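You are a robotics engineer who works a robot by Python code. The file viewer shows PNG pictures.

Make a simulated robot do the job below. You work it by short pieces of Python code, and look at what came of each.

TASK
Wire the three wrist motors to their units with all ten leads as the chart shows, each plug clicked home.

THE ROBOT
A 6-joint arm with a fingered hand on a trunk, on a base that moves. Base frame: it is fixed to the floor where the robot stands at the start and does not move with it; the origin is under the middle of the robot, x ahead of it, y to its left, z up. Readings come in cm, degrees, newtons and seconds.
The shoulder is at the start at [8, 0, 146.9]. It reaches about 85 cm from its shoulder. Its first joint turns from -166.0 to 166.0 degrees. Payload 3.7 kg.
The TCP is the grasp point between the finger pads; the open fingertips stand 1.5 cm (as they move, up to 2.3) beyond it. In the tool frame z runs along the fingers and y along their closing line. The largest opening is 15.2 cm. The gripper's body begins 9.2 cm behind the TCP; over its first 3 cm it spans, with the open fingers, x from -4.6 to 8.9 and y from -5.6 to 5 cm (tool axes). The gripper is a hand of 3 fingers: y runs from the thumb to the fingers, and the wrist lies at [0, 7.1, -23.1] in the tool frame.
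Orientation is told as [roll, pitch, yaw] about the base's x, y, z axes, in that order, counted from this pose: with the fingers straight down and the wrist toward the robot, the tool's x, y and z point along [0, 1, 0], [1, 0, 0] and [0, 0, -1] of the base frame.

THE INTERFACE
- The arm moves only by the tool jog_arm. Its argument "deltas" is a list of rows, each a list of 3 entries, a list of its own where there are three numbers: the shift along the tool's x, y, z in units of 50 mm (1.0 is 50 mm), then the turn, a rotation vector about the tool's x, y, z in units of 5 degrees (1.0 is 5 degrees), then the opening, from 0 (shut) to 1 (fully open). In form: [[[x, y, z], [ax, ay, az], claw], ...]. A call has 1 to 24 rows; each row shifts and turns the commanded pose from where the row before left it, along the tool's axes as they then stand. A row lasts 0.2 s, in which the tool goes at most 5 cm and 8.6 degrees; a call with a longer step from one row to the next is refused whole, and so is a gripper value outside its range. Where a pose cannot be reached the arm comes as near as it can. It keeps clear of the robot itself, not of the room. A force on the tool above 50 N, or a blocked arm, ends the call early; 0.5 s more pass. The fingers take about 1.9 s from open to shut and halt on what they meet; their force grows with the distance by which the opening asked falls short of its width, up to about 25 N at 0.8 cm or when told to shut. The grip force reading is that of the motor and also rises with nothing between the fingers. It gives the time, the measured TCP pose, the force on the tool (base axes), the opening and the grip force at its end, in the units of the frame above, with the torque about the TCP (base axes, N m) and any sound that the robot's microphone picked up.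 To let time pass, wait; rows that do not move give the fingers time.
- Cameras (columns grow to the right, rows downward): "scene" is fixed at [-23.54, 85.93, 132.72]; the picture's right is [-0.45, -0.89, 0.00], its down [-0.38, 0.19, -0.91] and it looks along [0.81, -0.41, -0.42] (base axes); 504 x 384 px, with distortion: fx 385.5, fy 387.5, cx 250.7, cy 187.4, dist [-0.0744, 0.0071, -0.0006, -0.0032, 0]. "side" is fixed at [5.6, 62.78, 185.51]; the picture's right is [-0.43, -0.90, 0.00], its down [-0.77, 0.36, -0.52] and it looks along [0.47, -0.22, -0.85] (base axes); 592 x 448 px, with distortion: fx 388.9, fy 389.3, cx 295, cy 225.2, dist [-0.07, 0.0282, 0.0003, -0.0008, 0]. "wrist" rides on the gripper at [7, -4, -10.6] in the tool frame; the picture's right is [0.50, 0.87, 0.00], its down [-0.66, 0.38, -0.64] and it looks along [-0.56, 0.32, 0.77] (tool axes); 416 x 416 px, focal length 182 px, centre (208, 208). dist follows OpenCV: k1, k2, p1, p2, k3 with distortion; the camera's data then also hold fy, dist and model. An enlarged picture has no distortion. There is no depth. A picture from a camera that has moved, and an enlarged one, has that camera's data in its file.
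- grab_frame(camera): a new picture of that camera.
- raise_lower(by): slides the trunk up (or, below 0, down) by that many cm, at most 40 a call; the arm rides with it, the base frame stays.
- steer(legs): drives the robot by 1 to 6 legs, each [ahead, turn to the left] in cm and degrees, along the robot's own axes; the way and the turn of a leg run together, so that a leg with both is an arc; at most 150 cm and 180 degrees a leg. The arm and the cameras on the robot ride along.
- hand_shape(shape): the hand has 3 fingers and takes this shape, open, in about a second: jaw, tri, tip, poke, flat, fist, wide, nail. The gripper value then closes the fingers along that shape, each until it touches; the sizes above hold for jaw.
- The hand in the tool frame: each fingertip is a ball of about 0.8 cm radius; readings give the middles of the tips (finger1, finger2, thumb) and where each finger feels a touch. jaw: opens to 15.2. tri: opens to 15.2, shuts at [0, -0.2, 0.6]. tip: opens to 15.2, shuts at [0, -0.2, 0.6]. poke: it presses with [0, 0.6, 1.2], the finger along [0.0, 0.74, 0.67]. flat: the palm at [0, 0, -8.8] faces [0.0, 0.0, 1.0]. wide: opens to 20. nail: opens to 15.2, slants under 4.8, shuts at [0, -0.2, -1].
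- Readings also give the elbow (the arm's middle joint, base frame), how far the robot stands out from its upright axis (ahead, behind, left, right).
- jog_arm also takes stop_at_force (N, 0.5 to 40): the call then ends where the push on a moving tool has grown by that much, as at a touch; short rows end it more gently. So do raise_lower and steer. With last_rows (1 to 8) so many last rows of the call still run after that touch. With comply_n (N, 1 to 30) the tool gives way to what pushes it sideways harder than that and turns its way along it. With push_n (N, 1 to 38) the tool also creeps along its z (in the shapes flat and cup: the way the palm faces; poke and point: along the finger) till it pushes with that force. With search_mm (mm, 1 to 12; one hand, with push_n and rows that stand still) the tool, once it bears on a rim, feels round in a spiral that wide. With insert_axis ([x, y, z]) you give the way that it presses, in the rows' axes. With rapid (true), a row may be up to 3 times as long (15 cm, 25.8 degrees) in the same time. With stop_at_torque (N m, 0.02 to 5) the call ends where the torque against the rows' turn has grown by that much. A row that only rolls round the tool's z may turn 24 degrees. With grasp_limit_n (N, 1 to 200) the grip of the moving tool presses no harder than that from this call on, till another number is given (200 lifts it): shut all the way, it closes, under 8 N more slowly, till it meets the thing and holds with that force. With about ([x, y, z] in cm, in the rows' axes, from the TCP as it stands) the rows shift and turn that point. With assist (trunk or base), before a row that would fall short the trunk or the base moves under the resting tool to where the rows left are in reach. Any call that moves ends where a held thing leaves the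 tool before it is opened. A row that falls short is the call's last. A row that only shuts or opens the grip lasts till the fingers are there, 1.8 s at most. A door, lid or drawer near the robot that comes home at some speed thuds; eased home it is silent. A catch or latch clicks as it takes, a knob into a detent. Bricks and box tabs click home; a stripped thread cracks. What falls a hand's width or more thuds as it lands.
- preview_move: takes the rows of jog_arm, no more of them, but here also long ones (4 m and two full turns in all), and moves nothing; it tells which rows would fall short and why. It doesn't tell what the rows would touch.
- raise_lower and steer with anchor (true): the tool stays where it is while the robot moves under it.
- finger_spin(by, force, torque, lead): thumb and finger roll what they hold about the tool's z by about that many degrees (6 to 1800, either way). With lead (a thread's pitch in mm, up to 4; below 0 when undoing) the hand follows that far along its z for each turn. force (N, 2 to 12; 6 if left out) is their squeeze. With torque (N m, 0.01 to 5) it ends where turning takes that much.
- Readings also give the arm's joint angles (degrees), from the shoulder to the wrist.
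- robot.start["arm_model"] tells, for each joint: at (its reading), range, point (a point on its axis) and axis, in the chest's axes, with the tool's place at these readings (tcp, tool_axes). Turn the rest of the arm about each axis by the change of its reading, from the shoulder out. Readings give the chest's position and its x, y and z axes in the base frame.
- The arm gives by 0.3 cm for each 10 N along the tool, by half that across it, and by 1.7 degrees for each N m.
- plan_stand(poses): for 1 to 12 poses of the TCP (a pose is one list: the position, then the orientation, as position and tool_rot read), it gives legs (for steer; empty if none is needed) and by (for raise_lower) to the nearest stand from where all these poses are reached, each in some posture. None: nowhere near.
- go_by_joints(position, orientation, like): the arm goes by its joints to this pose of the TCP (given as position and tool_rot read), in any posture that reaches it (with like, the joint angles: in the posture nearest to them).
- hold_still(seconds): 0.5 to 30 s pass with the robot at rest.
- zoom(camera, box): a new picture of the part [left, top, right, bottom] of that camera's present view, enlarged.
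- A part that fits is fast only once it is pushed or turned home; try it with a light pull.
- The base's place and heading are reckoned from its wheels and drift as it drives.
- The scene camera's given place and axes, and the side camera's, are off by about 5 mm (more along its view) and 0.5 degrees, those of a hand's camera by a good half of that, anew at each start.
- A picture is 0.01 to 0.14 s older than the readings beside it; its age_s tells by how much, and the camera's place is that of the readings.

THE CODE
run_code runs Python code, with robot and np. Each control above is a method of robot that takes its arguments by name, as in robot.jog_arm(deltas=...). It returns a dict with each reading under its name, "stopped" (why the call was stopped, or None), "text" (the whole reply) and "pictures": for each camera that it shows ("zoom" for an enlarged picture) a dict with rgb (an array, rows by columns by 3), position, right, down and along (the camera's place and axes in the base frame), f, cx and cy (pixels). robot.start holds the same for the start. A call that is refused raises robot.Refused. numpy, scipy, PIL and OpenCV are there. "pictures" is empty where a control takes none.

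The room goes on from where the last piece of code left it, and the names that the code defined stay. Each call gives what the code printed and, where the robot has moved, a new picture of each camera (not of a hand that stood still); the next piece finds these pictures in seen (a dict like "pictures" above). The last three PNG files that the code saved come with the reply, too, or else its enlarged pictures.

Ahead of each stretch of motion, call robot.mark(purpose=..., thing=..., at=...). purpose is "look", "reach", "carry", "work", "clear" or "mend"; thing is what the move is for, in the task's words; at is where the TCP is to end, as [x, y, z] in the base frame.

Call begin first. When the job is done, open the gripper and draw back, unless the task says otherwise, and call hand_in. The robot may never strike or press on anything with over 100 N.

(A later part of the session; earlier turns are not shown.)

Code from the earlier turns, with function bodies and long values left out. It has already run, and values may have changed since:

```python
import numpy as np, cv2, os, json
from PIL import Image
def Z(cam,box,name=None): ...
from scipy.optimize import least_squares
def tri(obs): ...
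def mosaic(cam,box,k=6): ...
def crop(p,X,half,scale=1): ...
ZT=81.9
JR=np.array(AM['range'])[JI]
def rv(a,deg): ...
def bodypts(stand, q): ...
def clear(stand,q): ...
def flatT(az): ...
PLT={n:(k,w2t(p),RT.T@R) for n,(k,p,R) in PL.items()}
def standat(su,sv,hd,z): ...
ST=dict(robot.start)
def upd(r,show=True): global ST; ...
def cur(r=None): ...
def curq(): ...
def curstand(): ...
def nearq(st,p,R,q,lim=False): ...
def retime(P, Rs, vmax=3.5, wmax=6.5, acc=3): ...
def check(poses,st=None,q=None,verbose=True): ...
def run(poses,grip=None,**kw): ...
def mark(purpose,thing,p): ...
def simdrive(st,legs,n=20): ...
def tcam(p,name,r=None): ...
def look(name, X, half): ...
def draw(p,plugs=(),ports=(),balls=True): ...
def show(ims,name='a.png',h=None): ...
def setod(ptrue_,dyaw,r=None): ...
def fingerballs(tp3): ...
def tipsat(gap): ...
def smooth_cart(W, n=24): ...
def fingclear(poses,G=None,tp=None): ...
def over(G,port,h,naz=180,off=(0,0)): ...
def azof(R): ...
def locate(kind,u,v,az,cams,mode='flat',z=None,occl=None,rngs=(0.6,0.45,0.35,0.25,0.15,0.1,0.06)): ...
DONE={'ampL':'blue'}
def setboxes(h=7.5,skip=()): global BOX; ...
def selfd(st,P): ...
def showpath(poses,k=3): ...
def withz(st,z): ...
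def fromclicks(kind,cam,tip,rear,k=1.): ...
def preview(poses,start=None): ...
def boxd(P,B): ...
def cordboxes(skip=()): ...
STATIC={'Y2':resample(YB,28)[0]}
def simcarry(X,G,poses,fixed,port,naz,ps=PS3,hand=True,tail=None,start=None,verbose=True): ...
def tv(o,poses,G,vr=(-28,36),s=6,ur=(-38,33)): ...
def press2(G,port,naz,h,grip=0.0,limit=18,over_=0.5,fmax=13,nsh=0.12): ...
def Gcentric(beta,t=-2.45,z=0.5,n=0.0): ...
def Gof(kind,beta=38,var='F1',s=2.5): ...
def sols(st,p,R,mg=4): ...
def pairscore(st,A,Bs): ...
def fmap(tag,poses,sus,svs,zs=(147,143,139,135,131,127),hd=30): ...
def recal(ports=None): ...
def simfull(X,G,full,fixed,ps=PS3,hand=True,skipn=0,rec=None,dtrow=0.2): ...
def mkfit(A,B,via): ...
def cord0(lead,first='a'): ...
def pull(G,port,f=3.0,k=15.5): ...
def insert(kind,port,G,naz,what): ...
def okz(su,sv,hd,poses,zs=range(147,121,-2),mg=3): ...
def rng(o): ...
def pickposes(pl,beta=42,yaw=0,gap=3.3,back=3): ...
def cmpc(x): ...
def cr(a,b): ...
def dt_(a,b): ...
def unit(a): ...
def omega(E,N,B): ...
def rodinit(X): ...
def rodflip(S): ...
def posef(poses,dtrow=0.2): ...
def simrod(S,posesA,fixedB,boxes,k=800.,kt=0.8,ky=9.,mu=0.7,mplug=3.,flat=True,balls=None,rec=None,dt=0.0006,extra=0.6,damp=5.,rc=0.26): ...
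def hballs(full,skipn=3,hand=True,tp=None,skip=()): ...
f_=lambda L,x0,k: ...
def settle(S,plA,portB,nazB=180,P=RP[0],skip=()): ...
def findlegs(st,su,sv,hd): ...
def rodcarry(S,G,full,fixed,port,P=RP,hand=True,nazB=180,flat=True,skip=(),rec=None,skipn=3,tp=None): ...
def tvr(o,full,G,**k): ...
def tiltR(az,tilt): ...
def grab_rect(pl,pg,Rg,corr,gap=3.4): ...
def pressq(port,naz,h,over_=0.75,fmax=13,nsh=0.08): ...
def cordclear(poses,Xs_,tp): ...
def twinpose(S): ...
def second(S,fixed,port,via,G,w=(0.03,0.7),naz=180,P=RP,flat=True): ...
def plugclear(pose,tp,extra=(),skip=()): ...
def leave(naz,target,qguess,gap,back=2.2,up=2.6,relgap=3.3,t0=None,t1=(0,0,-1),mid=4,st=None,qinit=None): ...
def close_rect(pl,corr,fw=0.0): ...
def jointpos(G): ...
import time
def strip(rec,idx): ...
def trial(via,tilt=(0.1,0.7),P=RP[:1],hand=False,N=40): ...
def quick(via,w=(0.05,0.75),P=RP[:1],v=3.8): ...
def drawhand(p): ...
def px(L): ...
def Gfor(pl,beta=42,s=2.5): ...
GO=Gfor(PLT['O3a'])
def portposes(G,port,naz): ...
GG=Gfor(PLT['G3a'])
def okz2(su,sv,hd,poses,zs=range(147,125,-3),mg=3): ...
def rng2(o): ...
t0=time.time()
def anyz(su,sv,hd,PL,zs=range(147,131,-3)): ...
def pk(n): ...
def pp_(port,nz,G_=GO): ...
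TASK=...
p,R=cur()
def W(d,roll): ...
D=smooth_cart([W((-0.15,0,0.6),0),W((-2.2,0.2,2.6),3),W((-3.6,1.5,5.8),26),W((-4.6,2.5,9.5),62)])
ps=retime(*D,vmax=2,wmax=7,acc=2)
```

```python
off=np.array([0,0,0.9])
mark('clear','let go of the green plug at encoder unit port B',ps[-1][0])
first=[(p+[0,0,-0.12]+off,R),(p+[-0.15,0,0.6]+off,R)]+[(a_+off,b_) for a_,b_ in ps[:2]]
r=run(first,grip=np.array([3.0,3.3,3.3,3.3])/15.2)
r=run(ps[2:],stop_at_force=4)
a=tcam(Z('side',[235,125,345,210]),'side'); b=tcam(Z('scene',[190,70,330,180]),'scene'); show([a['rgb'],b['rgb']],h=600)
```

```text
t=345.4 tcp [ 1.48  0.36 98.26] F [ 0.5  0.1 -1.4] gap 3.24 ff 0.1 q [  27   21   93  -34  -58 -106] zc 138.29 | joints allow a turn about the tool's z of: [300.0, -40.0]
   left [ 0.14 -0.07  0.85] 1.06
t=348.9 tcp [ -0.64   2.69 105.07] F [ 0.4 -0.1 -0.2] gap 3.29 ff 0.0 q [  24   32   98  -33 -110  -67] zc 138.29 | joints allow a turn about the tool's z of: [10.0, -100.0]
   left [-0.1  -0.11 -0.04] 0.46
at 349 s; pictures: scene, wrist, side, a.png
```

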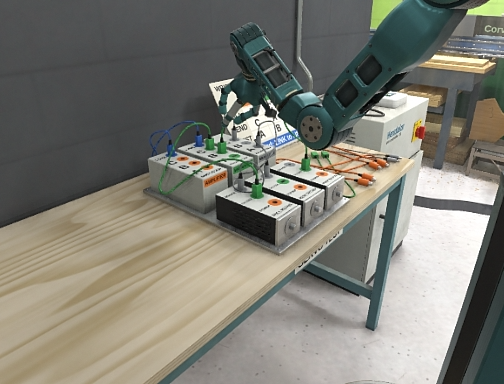

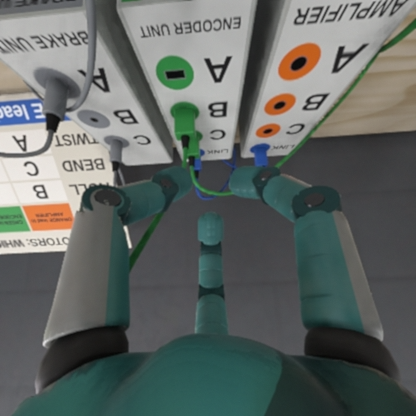

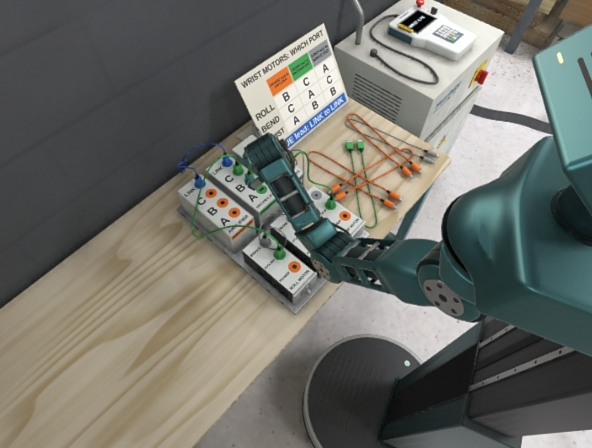

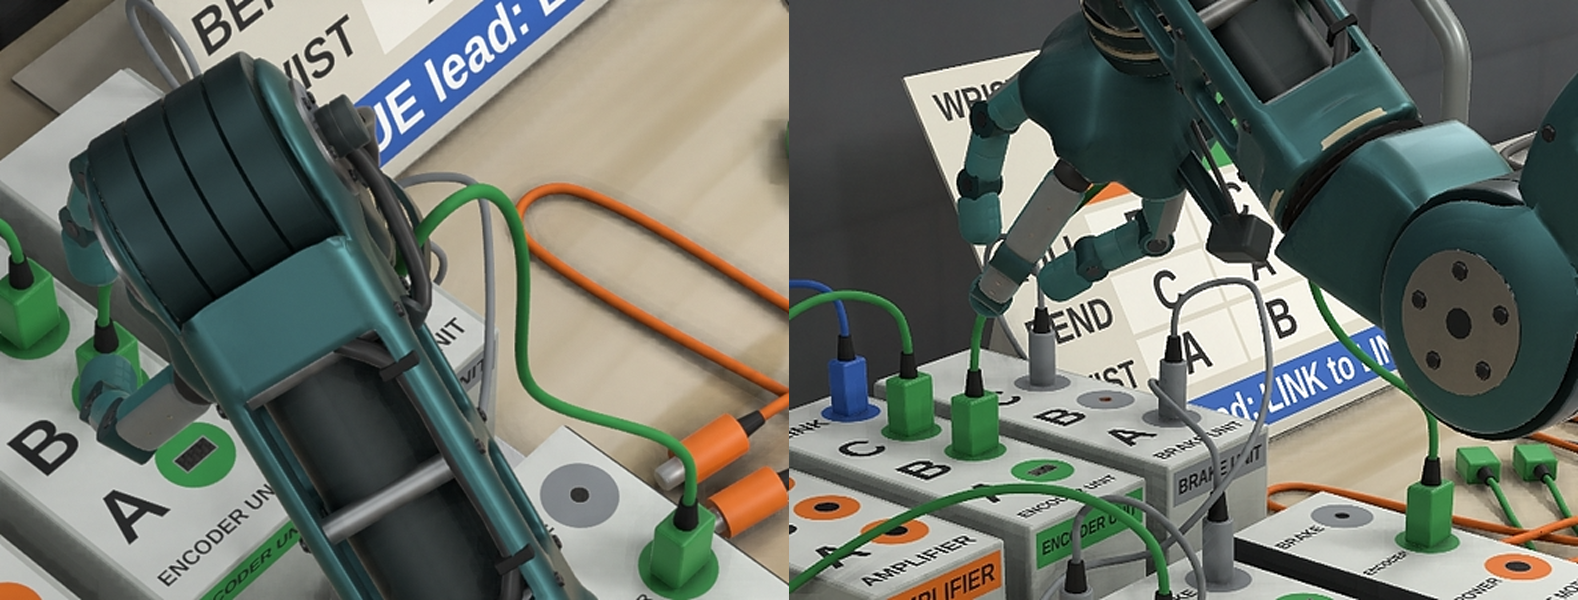

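```python
st0=curstand(); setboxes()
def e(x): 
    s=simdrive(st0,[[x[0],x[1]],[x[2],x[3]]])[-1]; h=np.radians(s[2]); return [s[0]+8*np.cos(h)+49,s[1]+8*np.sin(h)+28,(s[2]+42)*0.1,x[0]*0.02,x[1]*0.004,x[3]*0.004]
x=least_squares(e,[0,-120,36,60]).x; legs=np.round([[x[0],x[1]],[x[2],x[3]]],1).tolist(); print(legs)
legs3=[[0,-94.5],[27,0],[8,36]]; SD_=simdrive(st0,legs3); s=SD_[-1]; print(np.round(s,1),s[0]+8*np.cos(np.radians(s[2])),s[1]+8*np.sin(np.radians(s[2])))
st1=standat(-49,-28,-42,142)
for n in('O3a','O3b'):
    for b in (42,45):
        print(n,b,[q.round().tolist() for q in sols(st1,*pickposes(PLT[n],beta=b)[0])])
for port,nz in(('rollP',(180,195,210,225,240,270)),('ampB',(180,195,210,225))):
    for naz in nz: print(port,naz,[q.round().tolist() for q in sols(st1,*over(GO,port,0,naz))])
```

```text
[[-10.2, -112.9], [42.2, 52.1]]
[-52.5 -22.8 -40.3 138. ] -46.35716571104437 -28.02054431723867
O3a 42 [[-24.0, 25.0, 49.0, -35.0, -96.0, -135.0]]
O3a 45 [[-24.0, 22.0, 56.0, -35.0, -97.0, -136.0]]
O3b 42 [[-18.0, 26.0, 47.0, -37.0, -93.0, -138.0]]
O3b 45 [[-18.0, 23.0, 55.0, -37.0, -93.0, -139.0]]
rollP 180 []
rollP 195 [[-124.0, 19.0, 71.0, -69.0, -102.0, -46.0]]
rollP 210 [[-122.0, 9.0, 84.0, -69.0, -88.0, -56.0]]
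rollP 225 [[-117.0, 2.0, 94.0, -66.0, -70.0, -66.0]]
rollP 240 [[-108.0, -4.0, 100.0, -56.0, -50.0, -79.0], [-108.0, -4.0, 100.0, 124.0, 50.0, 101.0]]
rollP 270 [[-87.0, -3.0, 99.0, 17.0, -28.0, -160.0]]
ampB 180 []
ampB 195 []
ampB 210 [[-87.0, 37.0, 46.0, -69.0, -52.0, -59.0]]
ampB 225 [[-81.0, 31.0, 56.0, -57.0, -35.0, -78.0], [-81.0, 31.0, 56.0, 123.0, 35.0, 102.0]]
at 349 s; pictures: none, as the robot has not moved
```

```python
def e(x): 
    s=simdrive(st0,[[0,x[0]],[x[1],0],[10,x[2]]])[-1]; h=np.radians(s[2]); return [s[0]+8*np.cos(h)+49,s[1]+8*np.sin(h)+28,(s[2]+24)]
x=least_squares(e,[-100,26,60]).x; legs=np.round([[0,x[0]],[x[1],0],[10,x[2]]],1).tolist(); print(legs)
p,R=cur()
def W(d,roll,pitch,yaw=0): return (p+np.array(d,float),rv([0,0,1],yaw)@rv([0,1,0],-pitch)@R@rv([0,0,1],roll))
D=smooth_cart([W((0,0,0),0,0),W((-1.3,-3,1.2),22,7),W((-1.8,-12,2.5),42,11),W((-1.8,-25,3.5),35,10)])
ps=retime(*D,vmax=3.0,wmax=7,acc=2)
c=check(ps); showpath(ps,1); print(fingclear(ps,tp=tipsat(3.3))); print(cordclear(ps,[STATIC[k] for k in('G1','Y1','Y2')],tipsat(3.3)))
def anchorcheck(pose,q,st,legs,dz=0):
    Q=[];m=99;sd=99
    for s in simdrive(st,legs,8):
        q=nearq(s,*pose,q)
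        if q is None: print('out'); return
        Q.append(q); P,r=bodypts(s,q); sd=min(sd,(selfd(s,P)-r)[:13].min())
    Q=np.array(Q); print(Q[::3].round().astype(int).tolist(),Q[-1].round()); print('  margins',np.minimum(Q-JR[:,0],JR[:,1]-Q).min(0).round(),'self',round(sd,1)); return Q
Q=anchorcheck(ps[-1],c['Q'][-1],st0,legs)
Q=anchorcheck((ps[-1][0]+[0,0,4],ps[-1][1]),c['Q'][-1],withz(st0,142.2),legs)
Q=anchorcheck(ps[-1],c['Q'][-1],withz(st0,142.2),legs)
```

```text
[[0.0, -105.4], [27.0, 0.0], [10.0, 63.2]]
  rows 13 margins [106.  77.  44. 133.  -4. 107.] hand 9.0 arm 13.9 maxdq 5 end [  58.   47.   76.   -3. -106.  -56.]
   [[-1, 2, 105], [-1, 2, 106], [-2, 1, 106], [-2, 0, 106], [-2, -2, 107], [-2, -4, 107], [-2, -7, 107], [-2, -10, 108], [-2, -13, 108], [-2, -15, 108], [-2, -18, 108], [-2, -21, 108], [-2, -22, 109]]
4.6
[7.3, 7.0, 6.8, 6.6, 6.3, 6.4, 7.0, 6.0, 5.5, 5.9, 7.3, 8.9, 9.6]
[[43, 45, 81, -4, -108, -55], [-2, 42, 87, -6, -112, -50], [-48, 45, 79, -7, -108, -45], [-69, 43, 84, -10, -112, -38], [-81, 39, 92, -13, -118, -29], [-93, 39, 93, -17, -121, -19], [-74, 34, 104, -19, -127, -18], [-53, 28, 115, -21, -133, -18]] [ -38.   24.  123.  -23. -137.  -20.]
  margins [ 71.  76.  24. 141. -22. 117.] self 11.6
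[[43, 45, 81, -4, -108, -55], [-2, 42, 87, -6, -112, -50], [-48, 45, 79, -7, -108, -45], [-69, 43, 84, -10, -111, -38], [-81, 39, 92, -13, -117, -29], [-93, 39, 93, -17, -121, -19], [-74, 34, 104, -19, -127, -18], [-53, 28, 115, -21, -133, -18]] [ -38.   24.  123.  -23. -137.  -20.]
  margins [ 71.  76.  24. 141. -22. 117.] self 11.6
[[43, 42, 77, -3, -102, -55], [-2, 38, 84, -5, -105, -50], [-48, 42, 76, -7, -102, -44], [-69, 40, 80, -9, -105, -37], [-81, 36, 89, -13, -111, -28], [-93, 35, 90, -16, -114, -17], [-74, 30, 101, -17, -120, -15], [-53, 23, 112, -19, -126, -15]] [ -38.   19.  120.  -20. -129.  -16.]
  margins [ 71.  79.  27. 144. -14. 117.] self 10.6
at 349 s; pictures: none, as the robot has not moved
```

```python
for wp in ([W((-1.3,-3,0.8),16,9),W((-1.8,-12,1.8),34,14),W((-1.5,-25,1.8),20,12,-5),W((-1.0,-40,0),-25,6,-12)],):
    D=smooth_cart([W((0,0,0),0,0)]+wp)
    ps=retime(*D,vmax=3.2,wmax=7,acc=2)
    c=check(ps); showpath(ps,1); print(c['Q'][:,4].round(),fingclear(ps,tp=tipsat(3.3))); print(cordclear(ps,[STATIC[k] for k in('G1','Y1','Y2')],tipsat(3.3)))
    Q=anchorcheck(ps[-1],c['Q'][-1],st0,legs)
    Q=anchorcheck(ps[-1],c['Q'][-1],withz(st0,142.2),legs)
```

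```text
rows 18 margins [101.  69.  42. 133.   2.  80.] hand 8.2 arm 13.9 maxdq 8 end [ 63.  55.  44. -20. -50. -92.]
   [[-1, 2, 105], [-1, 1, 105], [-2, 0, 106], [-2, -2, 106], [-2, -4, 106], [-2, -7, 107], [-2, -10, 107], [-2, -13, 107], [-2, -16, 107], [-2, -19, 107], [-2, -22, 107], [-2, -25, 107], [-2, -28, 107], [-2, -31, 106], [-2, -33, 106], [-2, -35, 106], [-2, -36, 105], [-2, -37, 105]]
[-110. -111. -111. -112. -113. -113. -111. -108. -105. -101.  -96.  -91.
  -84.  -76.  -69.  -62.  -54.  -50.] 3.88
[7.3, 6.8, 6.4, 6.0, 6.0, 6.4, 5.1, 4.5, 5.3, 6.4, 7.6, 9.1, 11.0, 12.8, 14.5, 16.1, 17.8, 18.6]
[[49, 51, 53, -20, -55, -93], [4, 45, 65, -23, -62, -90], [-41, 49, 57, -28, -61, -82], [-61, 44, 67, -32, -69, -79], [-72, 37, 82, -38, -80, -75], [-84, 33, 88, -44, -90, -69], [-64, 27, 100, -46, -96, -70], [-42, 20, 112, -48, -100, -73]] [ -25.   15.  120.  -48. -101.  -76.]
  margins [ 80.  72.  27. 116.  14.  79.] self 12.8
[[49, 50, 45, -22, -47, -89], [4, 44, 59, -25, -55, -86], [-41, 48, 50, -31, -54, -78], [-61, 42, 61, -34, -63, -74], [-72, 34, 76, -39, -75, -70], [-84, 31, 83, -44, -84, -63], [-64, 24, 95, -46, -90, -65], [-42, 16, 107, -47, -94, -67]] [-25.  11. 115. -47. -95. -70.]
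  margins [ 80.  72.  32. 117.  20.  83.] self 12.1
at 349 s; pictures: none, as the robot has not moved
```

```python
mark('reach','first plug of an orange lead',ps[-1][0])
if preview(ps): r=run(ps)
a=tcam(Z('side',[235,115,365,215]),'side'); b=tcam(Z('scene',[190,80,340,195]),'scene'); show([a['rgb'],b['rgb']],h=600)
```

```text
preview: every row is in reach
t=353.1 tcp [ -1.84 -37.46 105.11] F [ 0.9  0.7 -1. ] gap 3.38 ff 0.0 q [ 63  55  45 -20 -50 -92] zc 138.3 | joints allow a turn about the tool's z of: [30.0, -40.0] ; heard: pop, pop
   left [ 0.19  0.15 -0.04] 0.33
at 353 s; pictures: scene, wrist, side, a.png
```

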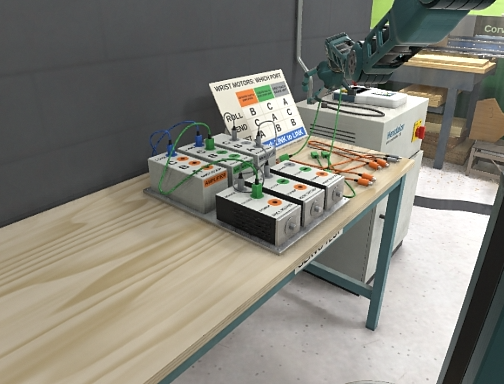

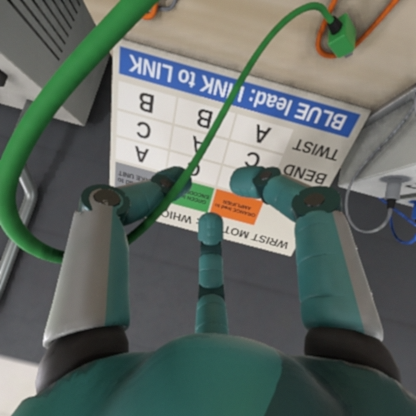

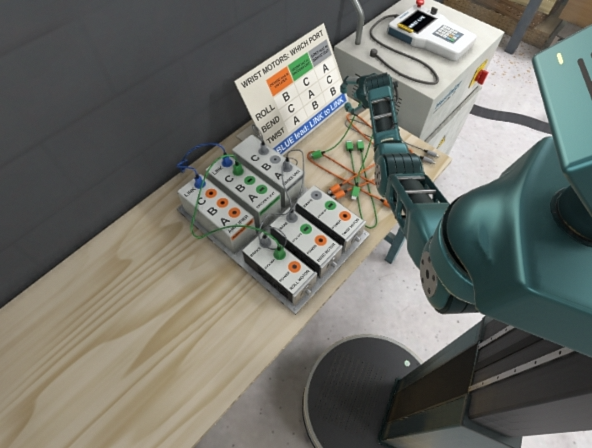

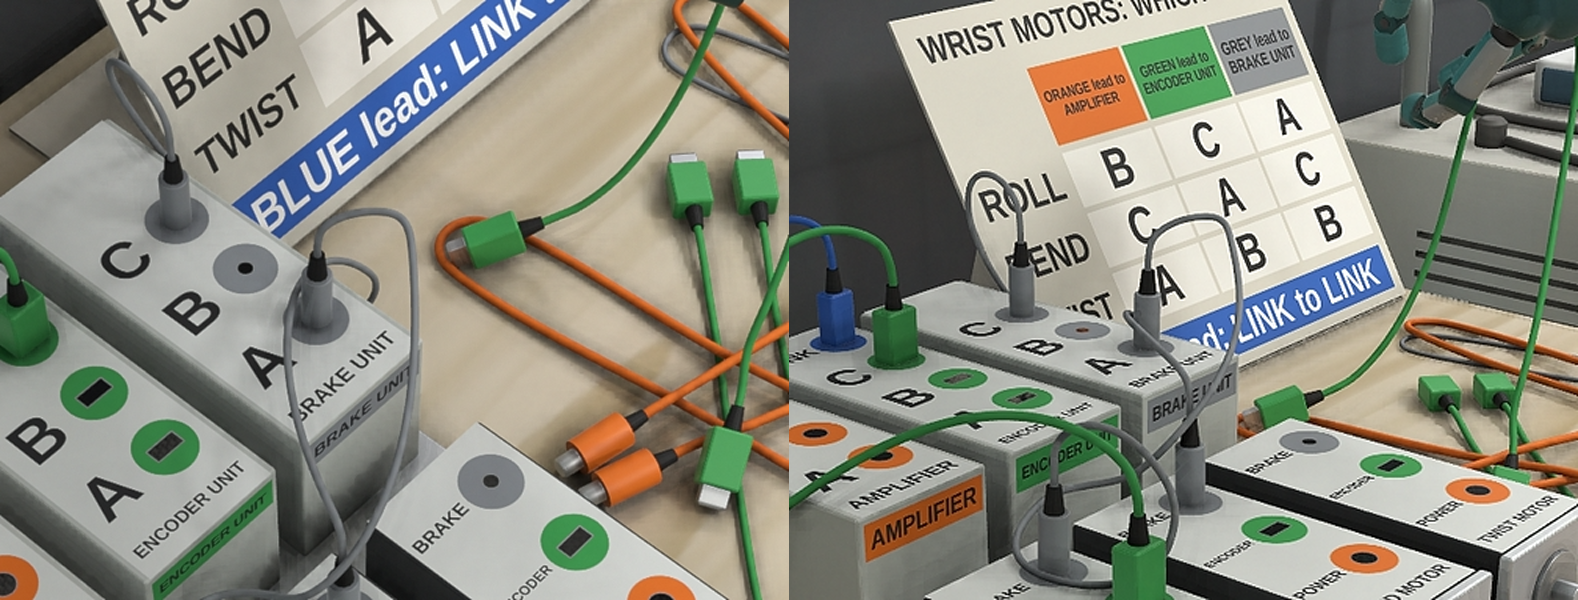

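```python
DONE.pop('encB',None); DONE.pop('twistE',None); STATIC.pop('G2',None); setboxes()
SD3=tcam(mosaic('side',[290,60,450,240],k=6),'side'); SC3=tcam(mosaic('scene',[255,30,410,200],k=6),'scene')
Image.fromarray(SD3['rgb']).save('a.png'); Image.fromarray(SC3['rgb']).save('b.png'); WR3=tcam(mosaic('wrist',[0,0,416,416],k=2),'wrist'); Image.fromarray(WR3['rgb']).save('c.png')
print(SD3['rgb'].shape,SC3['rgb'].shape)
Pp,Rr=cur(); print((fingerballs(ST['fingertips'])[[0,6,11,12,18,23,24,30,35],:3]@Rr.T+Pp).round(1)); print(Rr.round(2))
```

```text
(1083, 964, 3) (1012, 933, 3)
[[ -2.6 -35.5 103.3]
 [ -6.2 -33.3 104.7]
 [-10.2 -33.  109.4]
 [  0.4 -37.  106.7]
 [ -0.7 -36.  110.9]
 [ -5.5 -35.2 114.6]
 [ -2.4 -40.1 104.5]
 [ -5.9 -41.5 107.1]
 [ -9.8 -40.1 111.3]]
[[-0.64  0.31  0.7 ]
 [ 0.3   0.94 -0.14]
 [-0.71  0.11 -0.7 ]]
at 354 s; pictures: a.png, b.png, c.png
```

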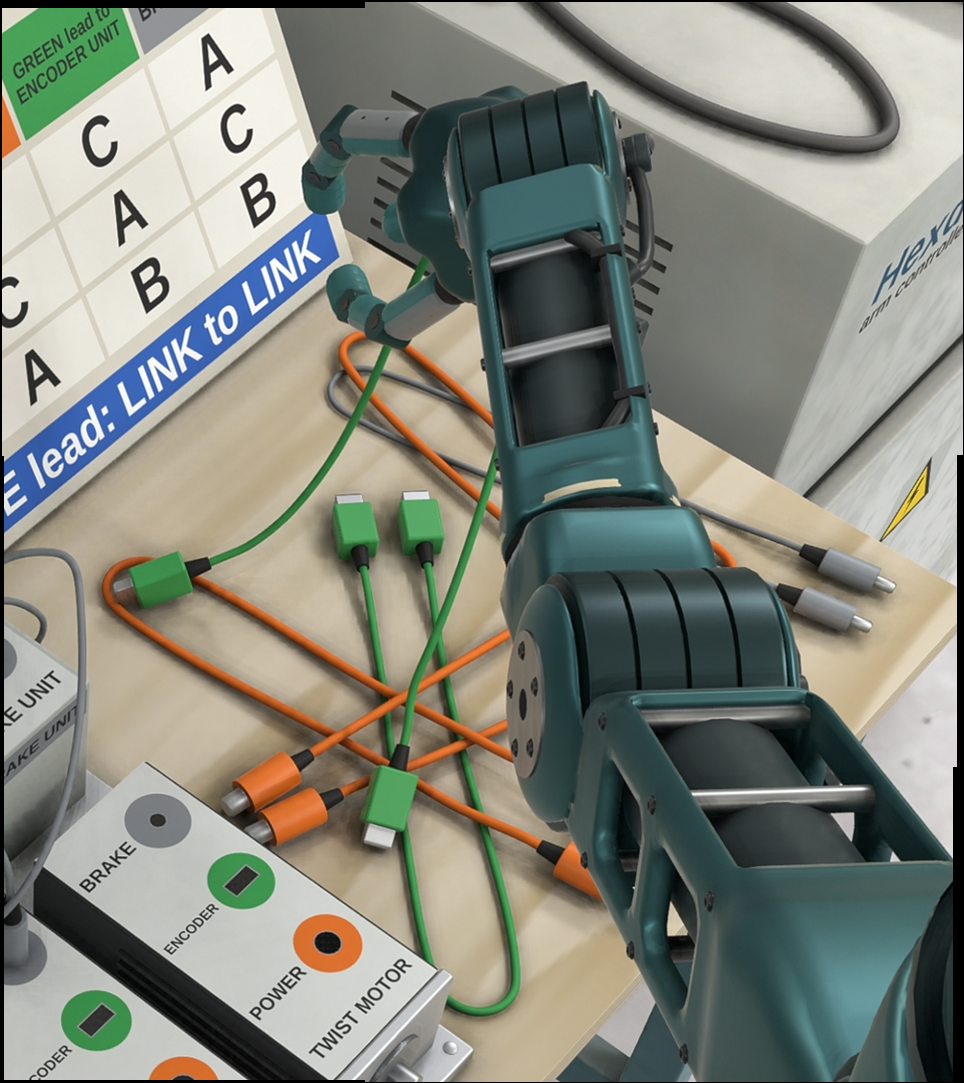

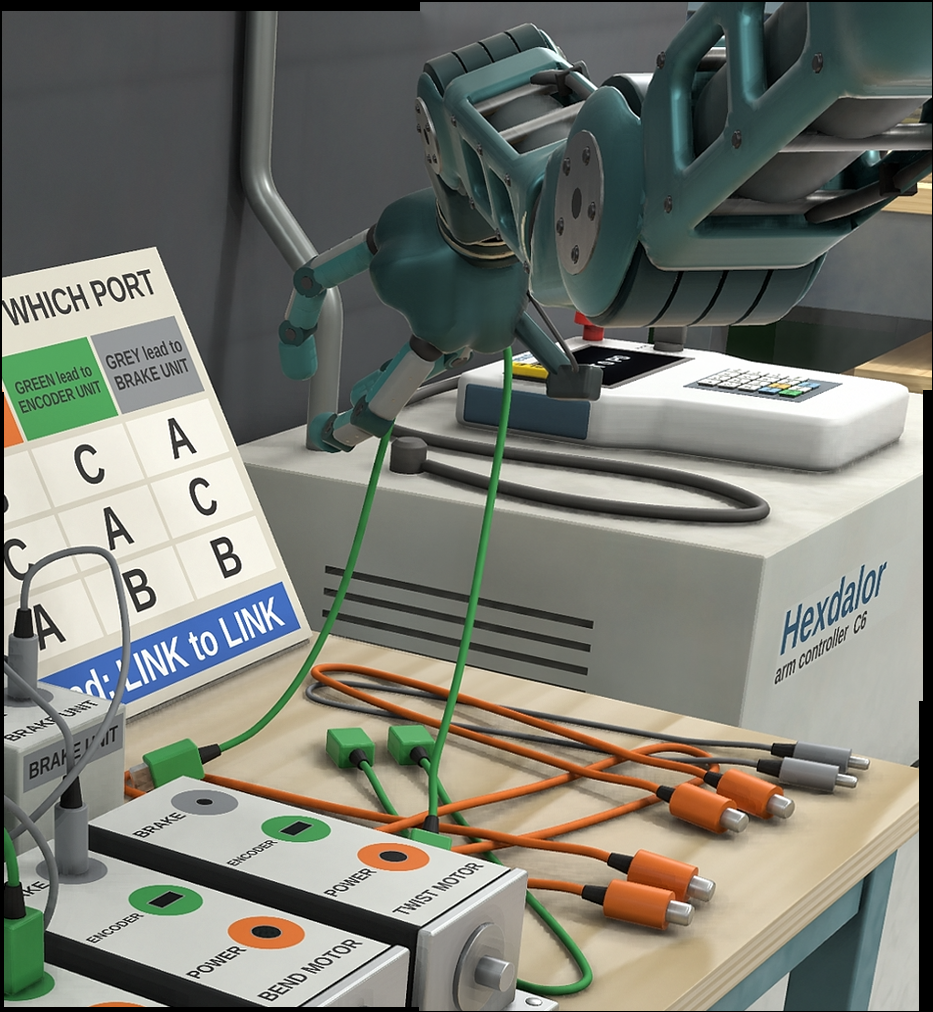

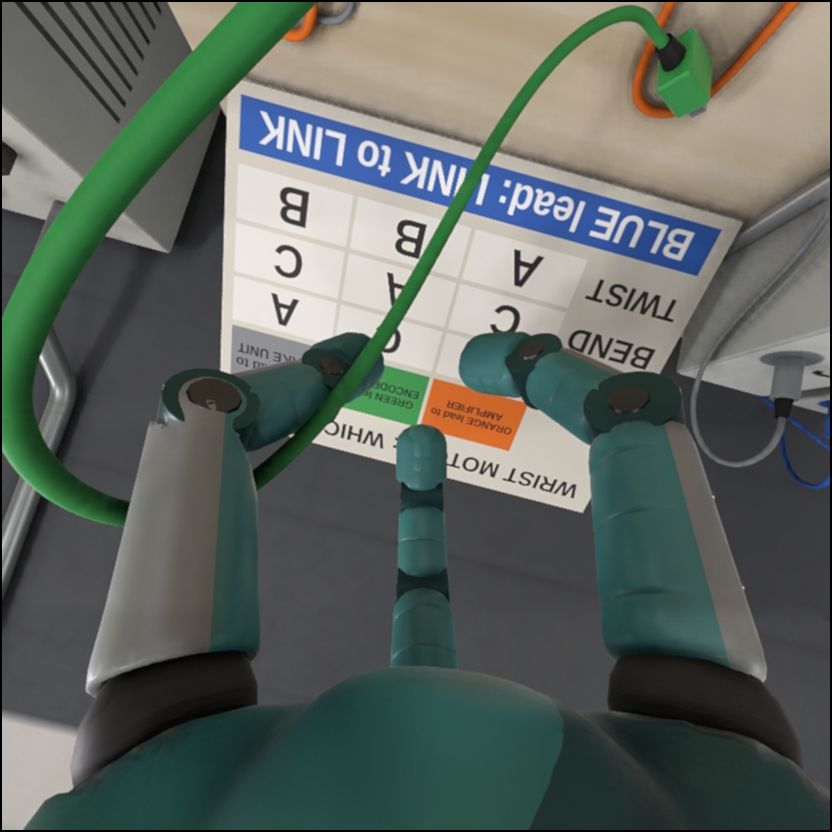

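```python
ims=[]
for nm,tip,rear in (('G2a',(115,590),(208,563)),('G2b',(378,846),(402,748))):
    pl=fromclicks('green',SD3,tip,rear); print(pl[1].round(1),azof(pl[2]))
    cams=[SD3,SC3]+([WR3] if nm=='G2a' else [])
    pl2,ov=locate('green',pl[1][0]-0.2,pl[1][1]+0.2,azof(pl[2]),cams if nm=='G2a' else [SD3],mode='free' if nm=='G2a' else 'flat',z=ZT+0.4); PLT[nm]=pl2; ims+=ov
show(ims)
```

```text
[  3.  -27.1  82.7] 62.98353353034128
green [  2.64 -26.67  82.97] az 55.1 pitch -15.6 roll -24.5 res 0.022
[-18.2 -23.5  82.7] 116.50311265037638
green [-19.92 -19.73  87.99] az 114.1 pitch 0.0 roll 0.0 res 0.038
at 354 s; pictures: a.png
```

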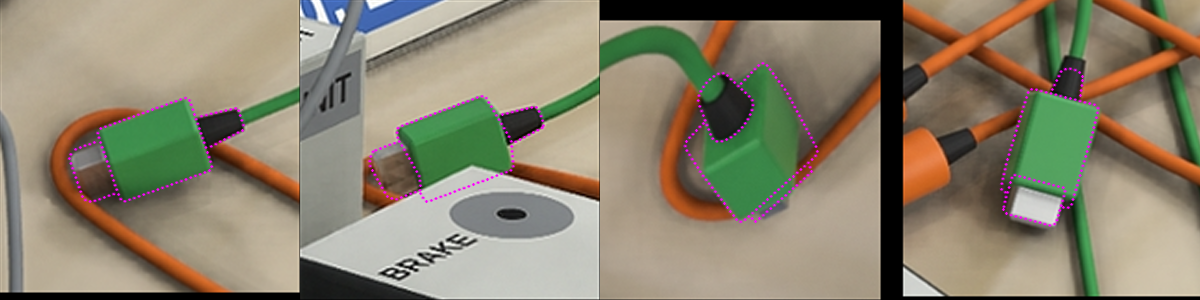

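```python
st0=curstand(); p,R=cur()
# hairpin in tool frame
Hh=np.array([-7.0,-41.6,108.7]); hl=R.T@(Hh-p); print('hook in tool',hl.round(1))
def HP(h,pitch=0,yaw=0,roll=0):
    R2=rv([0,0,1],yaw)@rv([0,1,0],-pitch)@R@rv([0,0,1],roll); return np.array(h,float)-R2@hl,R2
for h,pt in(((-5,-40,118),5),((5.5,-37,119),8),((5,-37,115),5),((-4,-37,111),-5),((-14,-37,103),-20),((-21,-37,95),-35),((-27,-37,95),-40)):
    P_=HP(h,pt); q=nearq(st0,*P_,curq()); print(h,P_[0].round(),None if q is None else q.round(),None if q is None else np.round(clear(st0,q),1))
st1=standat(-49,-28,-24,138.3)
plA=('green',np.array([5.5,-34.5,82.68]),flatT(0))
for nm,st in(('now',st0),('now131',withz(st0,131)),('new',st1),('new144',withz(st1,144))):
    print(nm,'pick',[q.round().tolist() for q in sols(st,*pickposes(plA)[0])],'twE',[q.round().tolist() for q in sols(st,*over(GG,'twistE',0,180),mg=0)],'encB',[q.round().tolist() for q in sols(st,*over(GG,'encB',0,180))])
```

```text
hook in tool [-0.4 -5.1 -5.5]
(-5, -40, 118) [  0. -36. 115.] [ 62.  57.  58. -16. -62. -93.] [26.9 26.3]
(5.5, -37, 119) [ 11. -33. 116.] None None
(5, -37, 115) [ 10. -33. 112.] None None
(-4, -37, 111) [  1. -33. 107.] [ 57.  56.  49. -26. -61. -90.] [20.1 23.9]
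(-14, -37, 103) [-10. -33.  98.] [  61.   42.   63.  -29.  -68. -102.] [20.  19.6]
(-21, -37, 95) [-19. -33.  89.] [  64.   37.   56.  -38.  -65. -105.] [13.5 16.5]
(-27, -37, 95) [-25. -33.  89.] [  68.   30.   69.  -37.  -69. -115.] [13.5 15.4]
now pick [] twE [[62.0, -7.0, 112.0, 11.0, -36.0, -153.0]] encB [[27.0, 20.0, 83.0, -39.0, -43.0, -101.0], [27.0, 20.0, 83.0, 141.0, 43.0, 79.0]]
now131 pick [] twE [[62.0, -4.0, 124.0, 8.0, -52.0, -149.0]] encB [[27.0, 23.0, 94.0, -32.0, -55.0, -112.0]]
new pick [[-5.0, 18.0, 70.0, 41.0, -79.0, 22.0]] twE [[-87.0, -6.0, 110.0, -72.0, -103.0, -62.0]] encB [[-69.0, 35.0, 58.0, -69.0, -83.0, -57.0]]
new144 pick [[-5.0, 22.0, 50.0, 44.0, -67.0, 11.0]] twE [[-87.0, -6.0, 98.0, -69.0, -99.0, -50.0]] encB [[-69.0, 38.0, 38.0, -71.0, -77.0, -42.0]]
at 354 s; pictures: none, as the robot has not moved
```

```python
mark('mend','green TWIST lead hooked on the thumb',cur()[0])
r=upd(robot.steer(legs=legs,anchor=True)); print(np.round(curstand(),1))
```

```text
t=383.5 tcp [ -1.39 -36.52 105.07] F [ 0.2 -1.3 -0.2] gap 3.37 ff 0.0 q [ -25   15  120  -47 -102  -76] zc 138.21 | 
[-55.9 -24.2 -23.7 138. ]
at 383 s; pictures: scene, wrist, side
```

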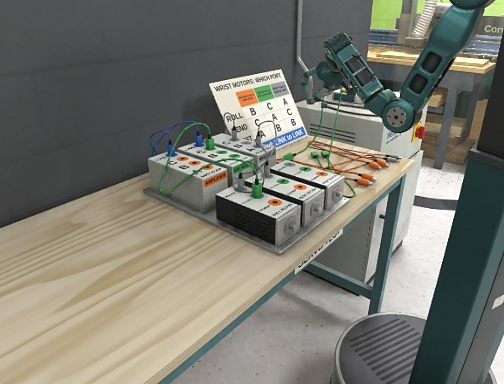

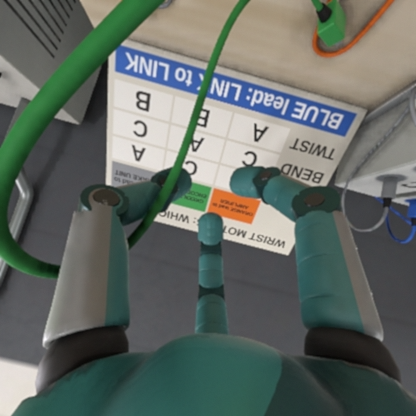

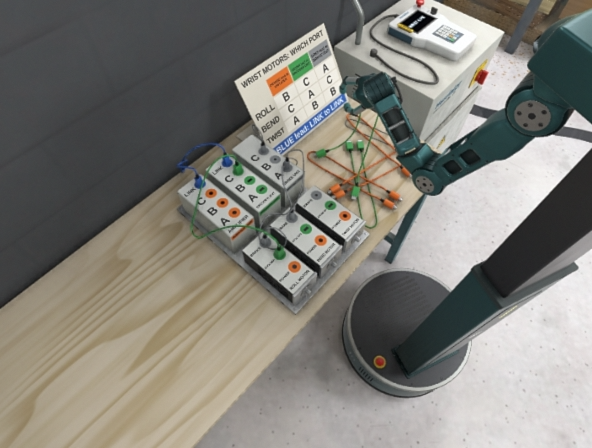

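```python
SD3=tcam(mosaic('side',[290,60,450,240],k=6),'side'); SC3=tcam(mosaic('scene',[255,30,410,200],k=6),'scene')
Image.fromarray(drawhand(SD3)).save('a.png'); Image.fromarray(drawhand(SC3)).save('b.png'); WR3=tcam(mosaic('wrist',[0,0,416,416],k=2),'wrist'); Image.fromarray(draw(WR3,[PLT[k] for k in PLT if k!='G2b'],['brkC','brkB','brkA'],False)).save('c.png')
```

```text
at 383 s; pictures: a.png, b.png, c.png
```

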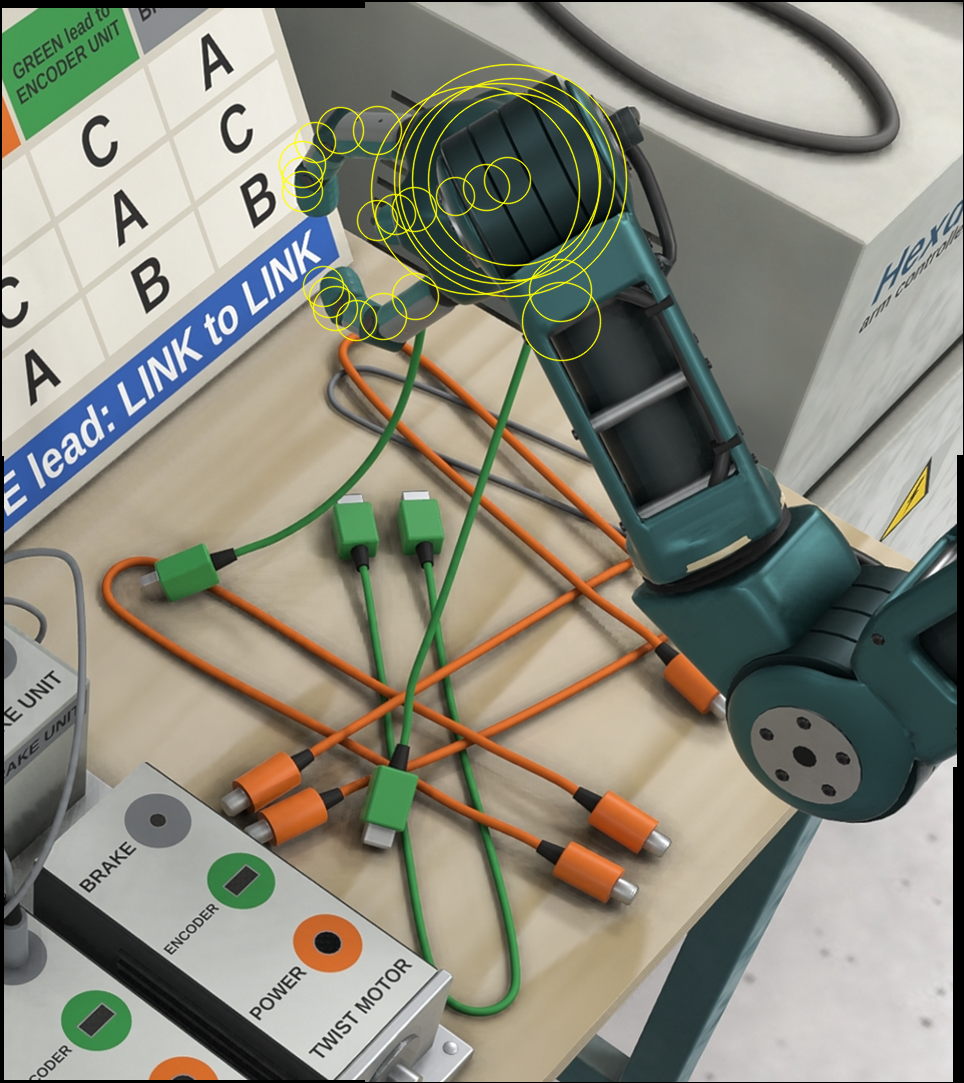

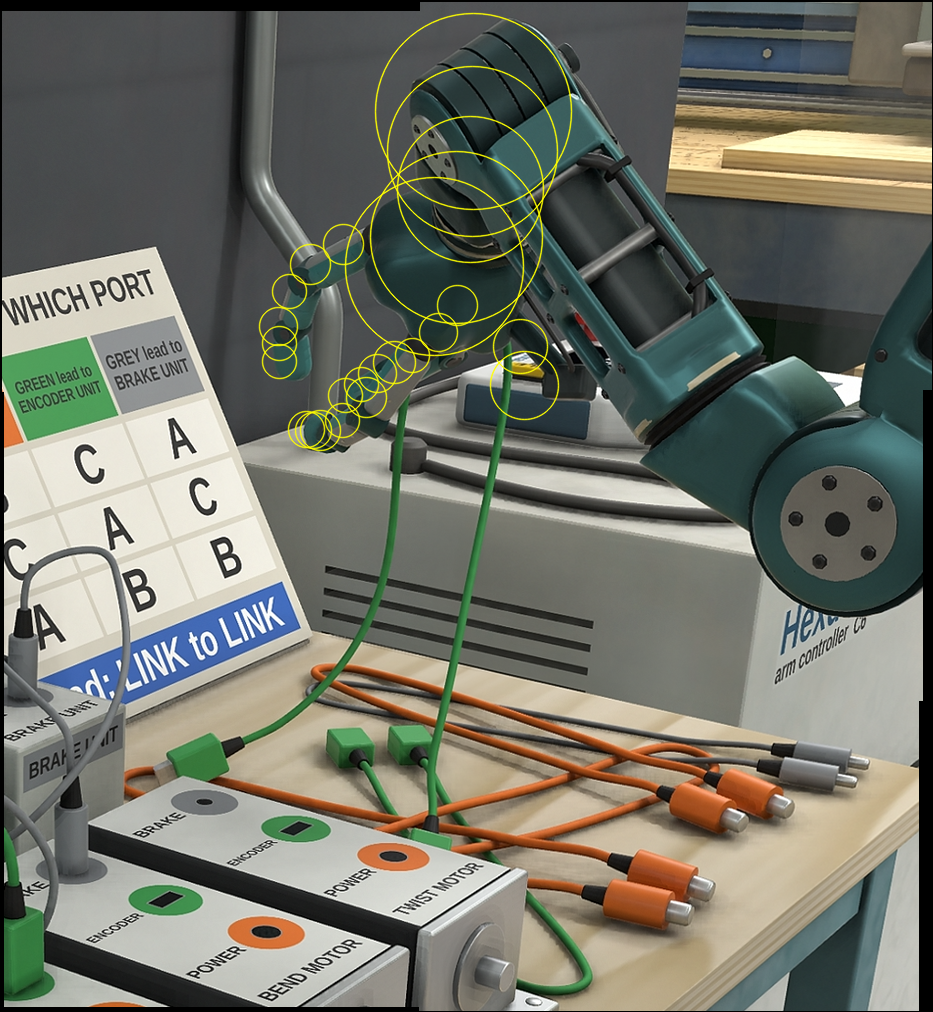

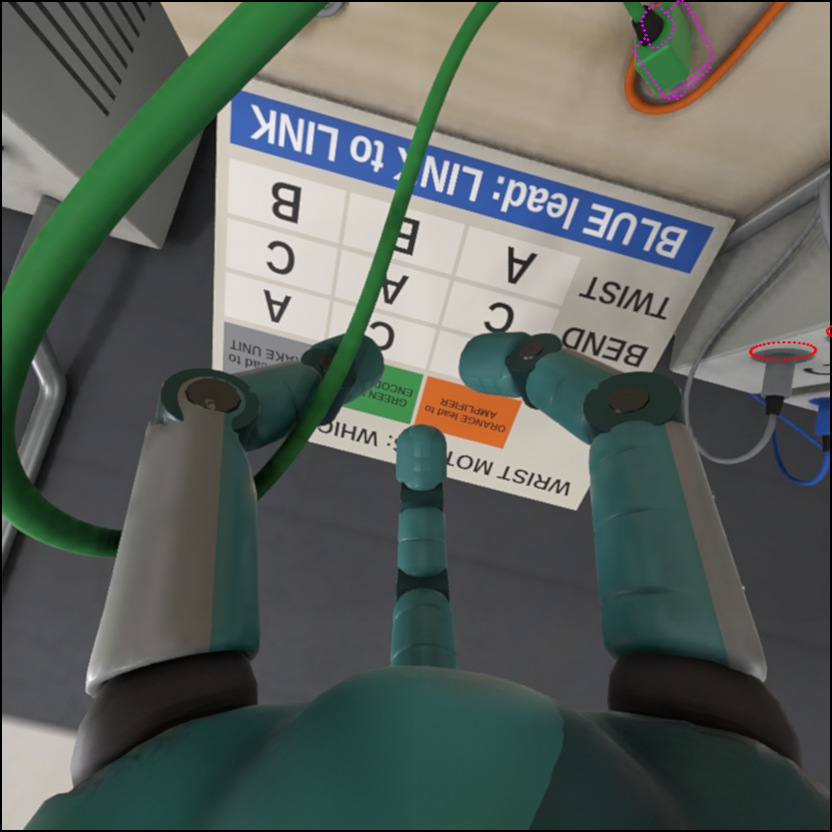

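```python
setod(cur()[0]+np.array([-0.3,-0.6,0]),0.)
st0=curstand(); p,R=cur(); hl=np.array([-0.4,-5.1,-6.2]); print((p+R@hl).round(1))
D=smooth_cart([(p,R),HP((-6.5,-40.5,115),10,5),HP((-2,-39.5,119.5),16,20),HP((5,-38,120.5),18,35)])
ps=retime(*D,vmax=1.6,wmax=4,acc=3); c=check(ps); showpath(ps,2); print(c['Q'][:,4].round())
for h,pt,yw in(((4.5,-38,115),12,35),((-2,-34,112),0,30),((-9,-30,106),-15,20),((-15,-27,99),-30,10),((-20,-24,96),-35,0),((-24,-24,98),-35,0)):
    P_=HP(h,pt,yw); q=nearq(st0,*P_,curq()); print(h,P_[0].round(),None if q is None else q.round(),None if q is None else np.round(clear(st0,q),1),fingclear([P_],tp=tipsat(8)))
```

```text
[ -7.3 -41.2 109.1]
  rows 15 margins [139.  81.  15. 117.  13.  79.] hand 23.3 arm 15.7 maxdq 5 end [-15.  29. 119.  -9. -87. -93.]
   [[-2, -37, 106], [-1, -37, 108], [-1, -36, 111], [0, -35, 114], [2, -34, 116], [4, -33, 118], [7, -31, 118], [8, -31, 118]]
[-102. -101. -101. -101. -100. -100. -100.  -99.  -97.  -96.  -94.  -92.
  -89.  -88.  -87.]
(4.5, -38, 115) [  7. -31. 112.] [-16.  24. 116. -12. -82. -95.] [22.4 18.3] 13.4
(-2, -34, 112) [  1. -28. 108.] [-27.  18. 124. -29. -95. -95.] [19.8 15.5] 12.97
(-9, -30, 106) [ -6. -25. 101.] [ -41.   12.  121.  -48. -108.  -88.] [14.9 14.3] 9.17
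(-15, -27, 99) [-13. -22.  93.] [ -49.   10.  109.  -53. -121.  -78.] [11.  13.5] 4.48
(-20, -24, 96) [-18. -20.  89.] [ -55.    9.  103.  -50. -131.  -64.] [ 6.9 12.4] 0.6
(-24, -24, 98) [-22. -20.  91.] [ -59.    5.  113.  -54. -138.  -68.] [ 8.8 13.6] 1.17
at 383 s; pictures: none, as the robot has not moved
```

```python
mark('mend','lift the hooked green TWIST lead to lay it on a clear patch',ps[-1][0])
if preview(ps): r=run(ps,grip=np.r_[2.4,1.6,[0.8]*(len(ps)-2)]/15.2)
SD3=tcam(mosaic('side',[290,60,450,240],k=3),'side'); SC3=tcam(mosaic('scene',[255,20,410,200],k=3),'scene'); show([SD3['rgb'],SC3['rgb']],h=700)
```

```text
preview: every row is in reach
t=386.9 tcp [  8.02 -30.81 118.46] F [0.6 0.4 0. ] gap 0.86 ff 0.1 q [-15  29 119  -9 -87 -93] zc 138.21 | joints allow a turn about the tool's z of: [40.0, -70.0]
   left [ 0.02 -0.04 -0.03] 0.14
at 387 s; pictures: scene, wrist, side, a.png
```

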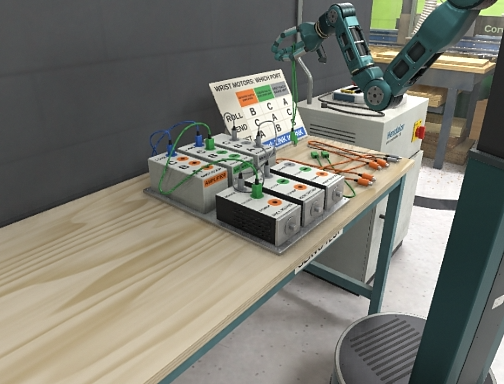

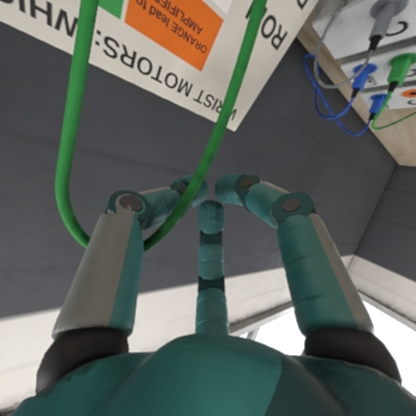

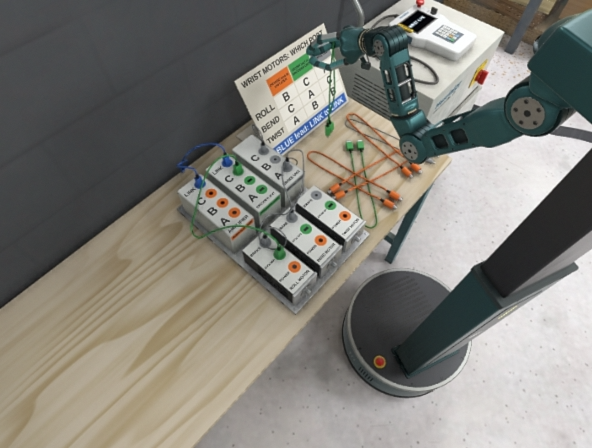

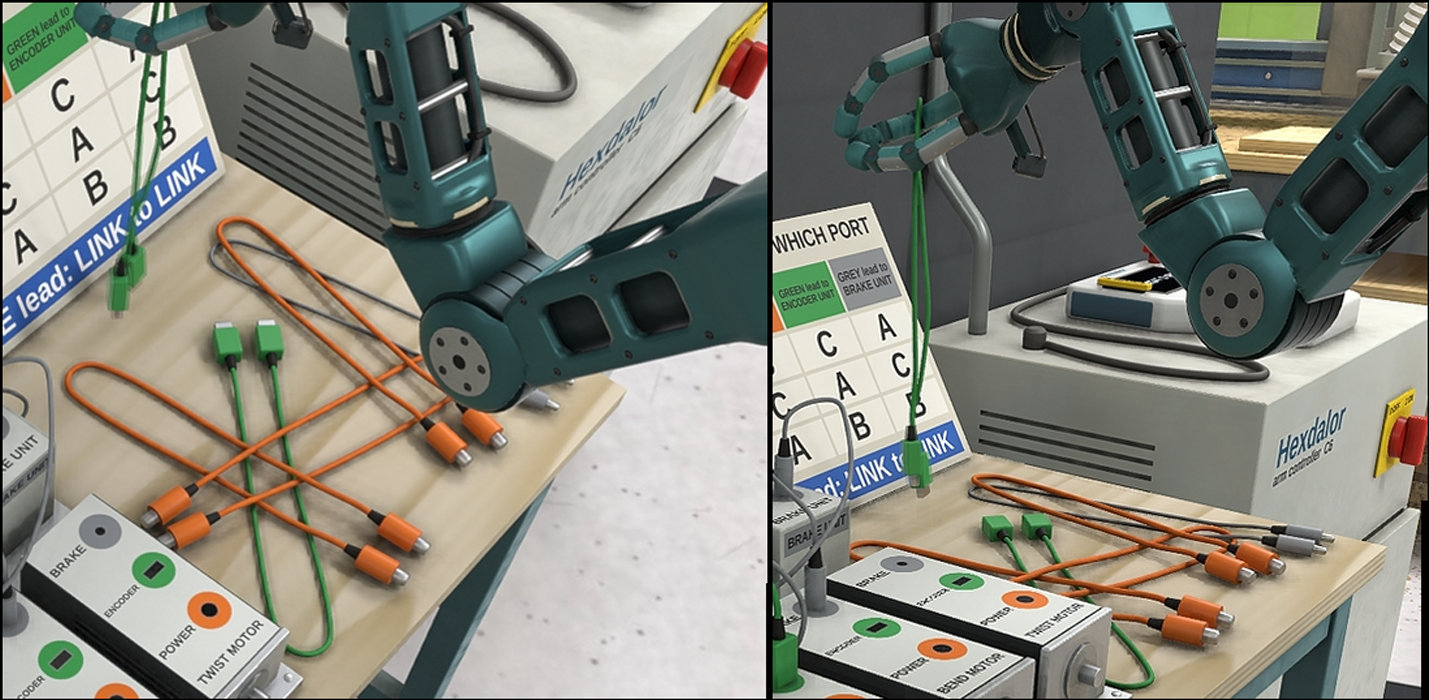

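```python
import time; time.sleep(2.5)
X=np.array([5,-38,90.]); a=crop(look('side',X,9),X,170,1.5); b=crop(look('scene',X,9),X,170,1.5); show([a['rgb'],b['rgb']],h=600); print(a['rgb'].shape)
print(a['position'],b['position'])
```

```text
(510, 510, 3)
[-52.67406453  44.33952793 185.51604584] [-71.4744762   77.21620618 132.71396251]
at 391 s; pictures: a.png
```

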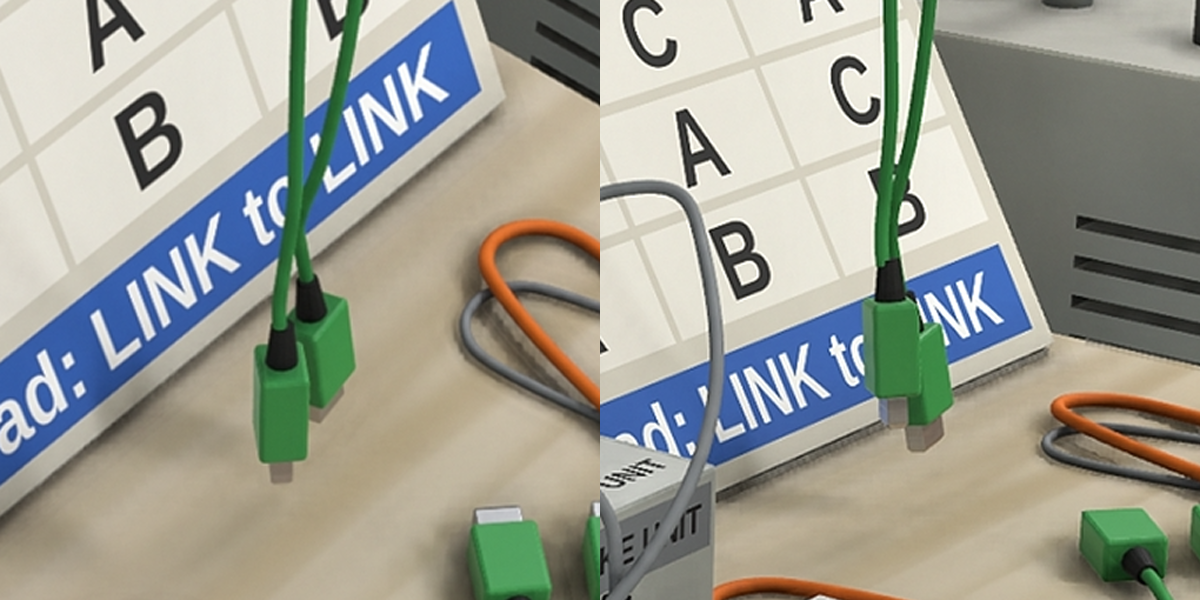

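```python
k=510/600
for nm,pa,pb in(('near tip',(281,480),(293,426)),('near tail',(283,326),(289,262)),('far tip',(327,415),(324,450)),('far tail',(308,280),(305,295))):
    X_,e_=tri([(a,np.array(pa)*k),(b,np.array(pb)*k)]); print(nm,X_.round(1),np.round(e_,2))
a2=crop(look('side',X,9),X,170,1.5); print(np.abs(a2['rgb'].astype(int)-a['rgb']).max(2)[200:420,200:320].mean())
```

```text
near tip [  2.  -33.5  87.2] [0.09 0.09]
near tail [  3.2 -34.5  92.6] [0.03 0.03]
far tip [  4.4 -39.3  84.3] [0.1 0.1]
far tail [  5.5 -39.   89.9] [0.02 0.02]
51.89253787878788
at 394 s; pictures: 1325_zoom.png
```

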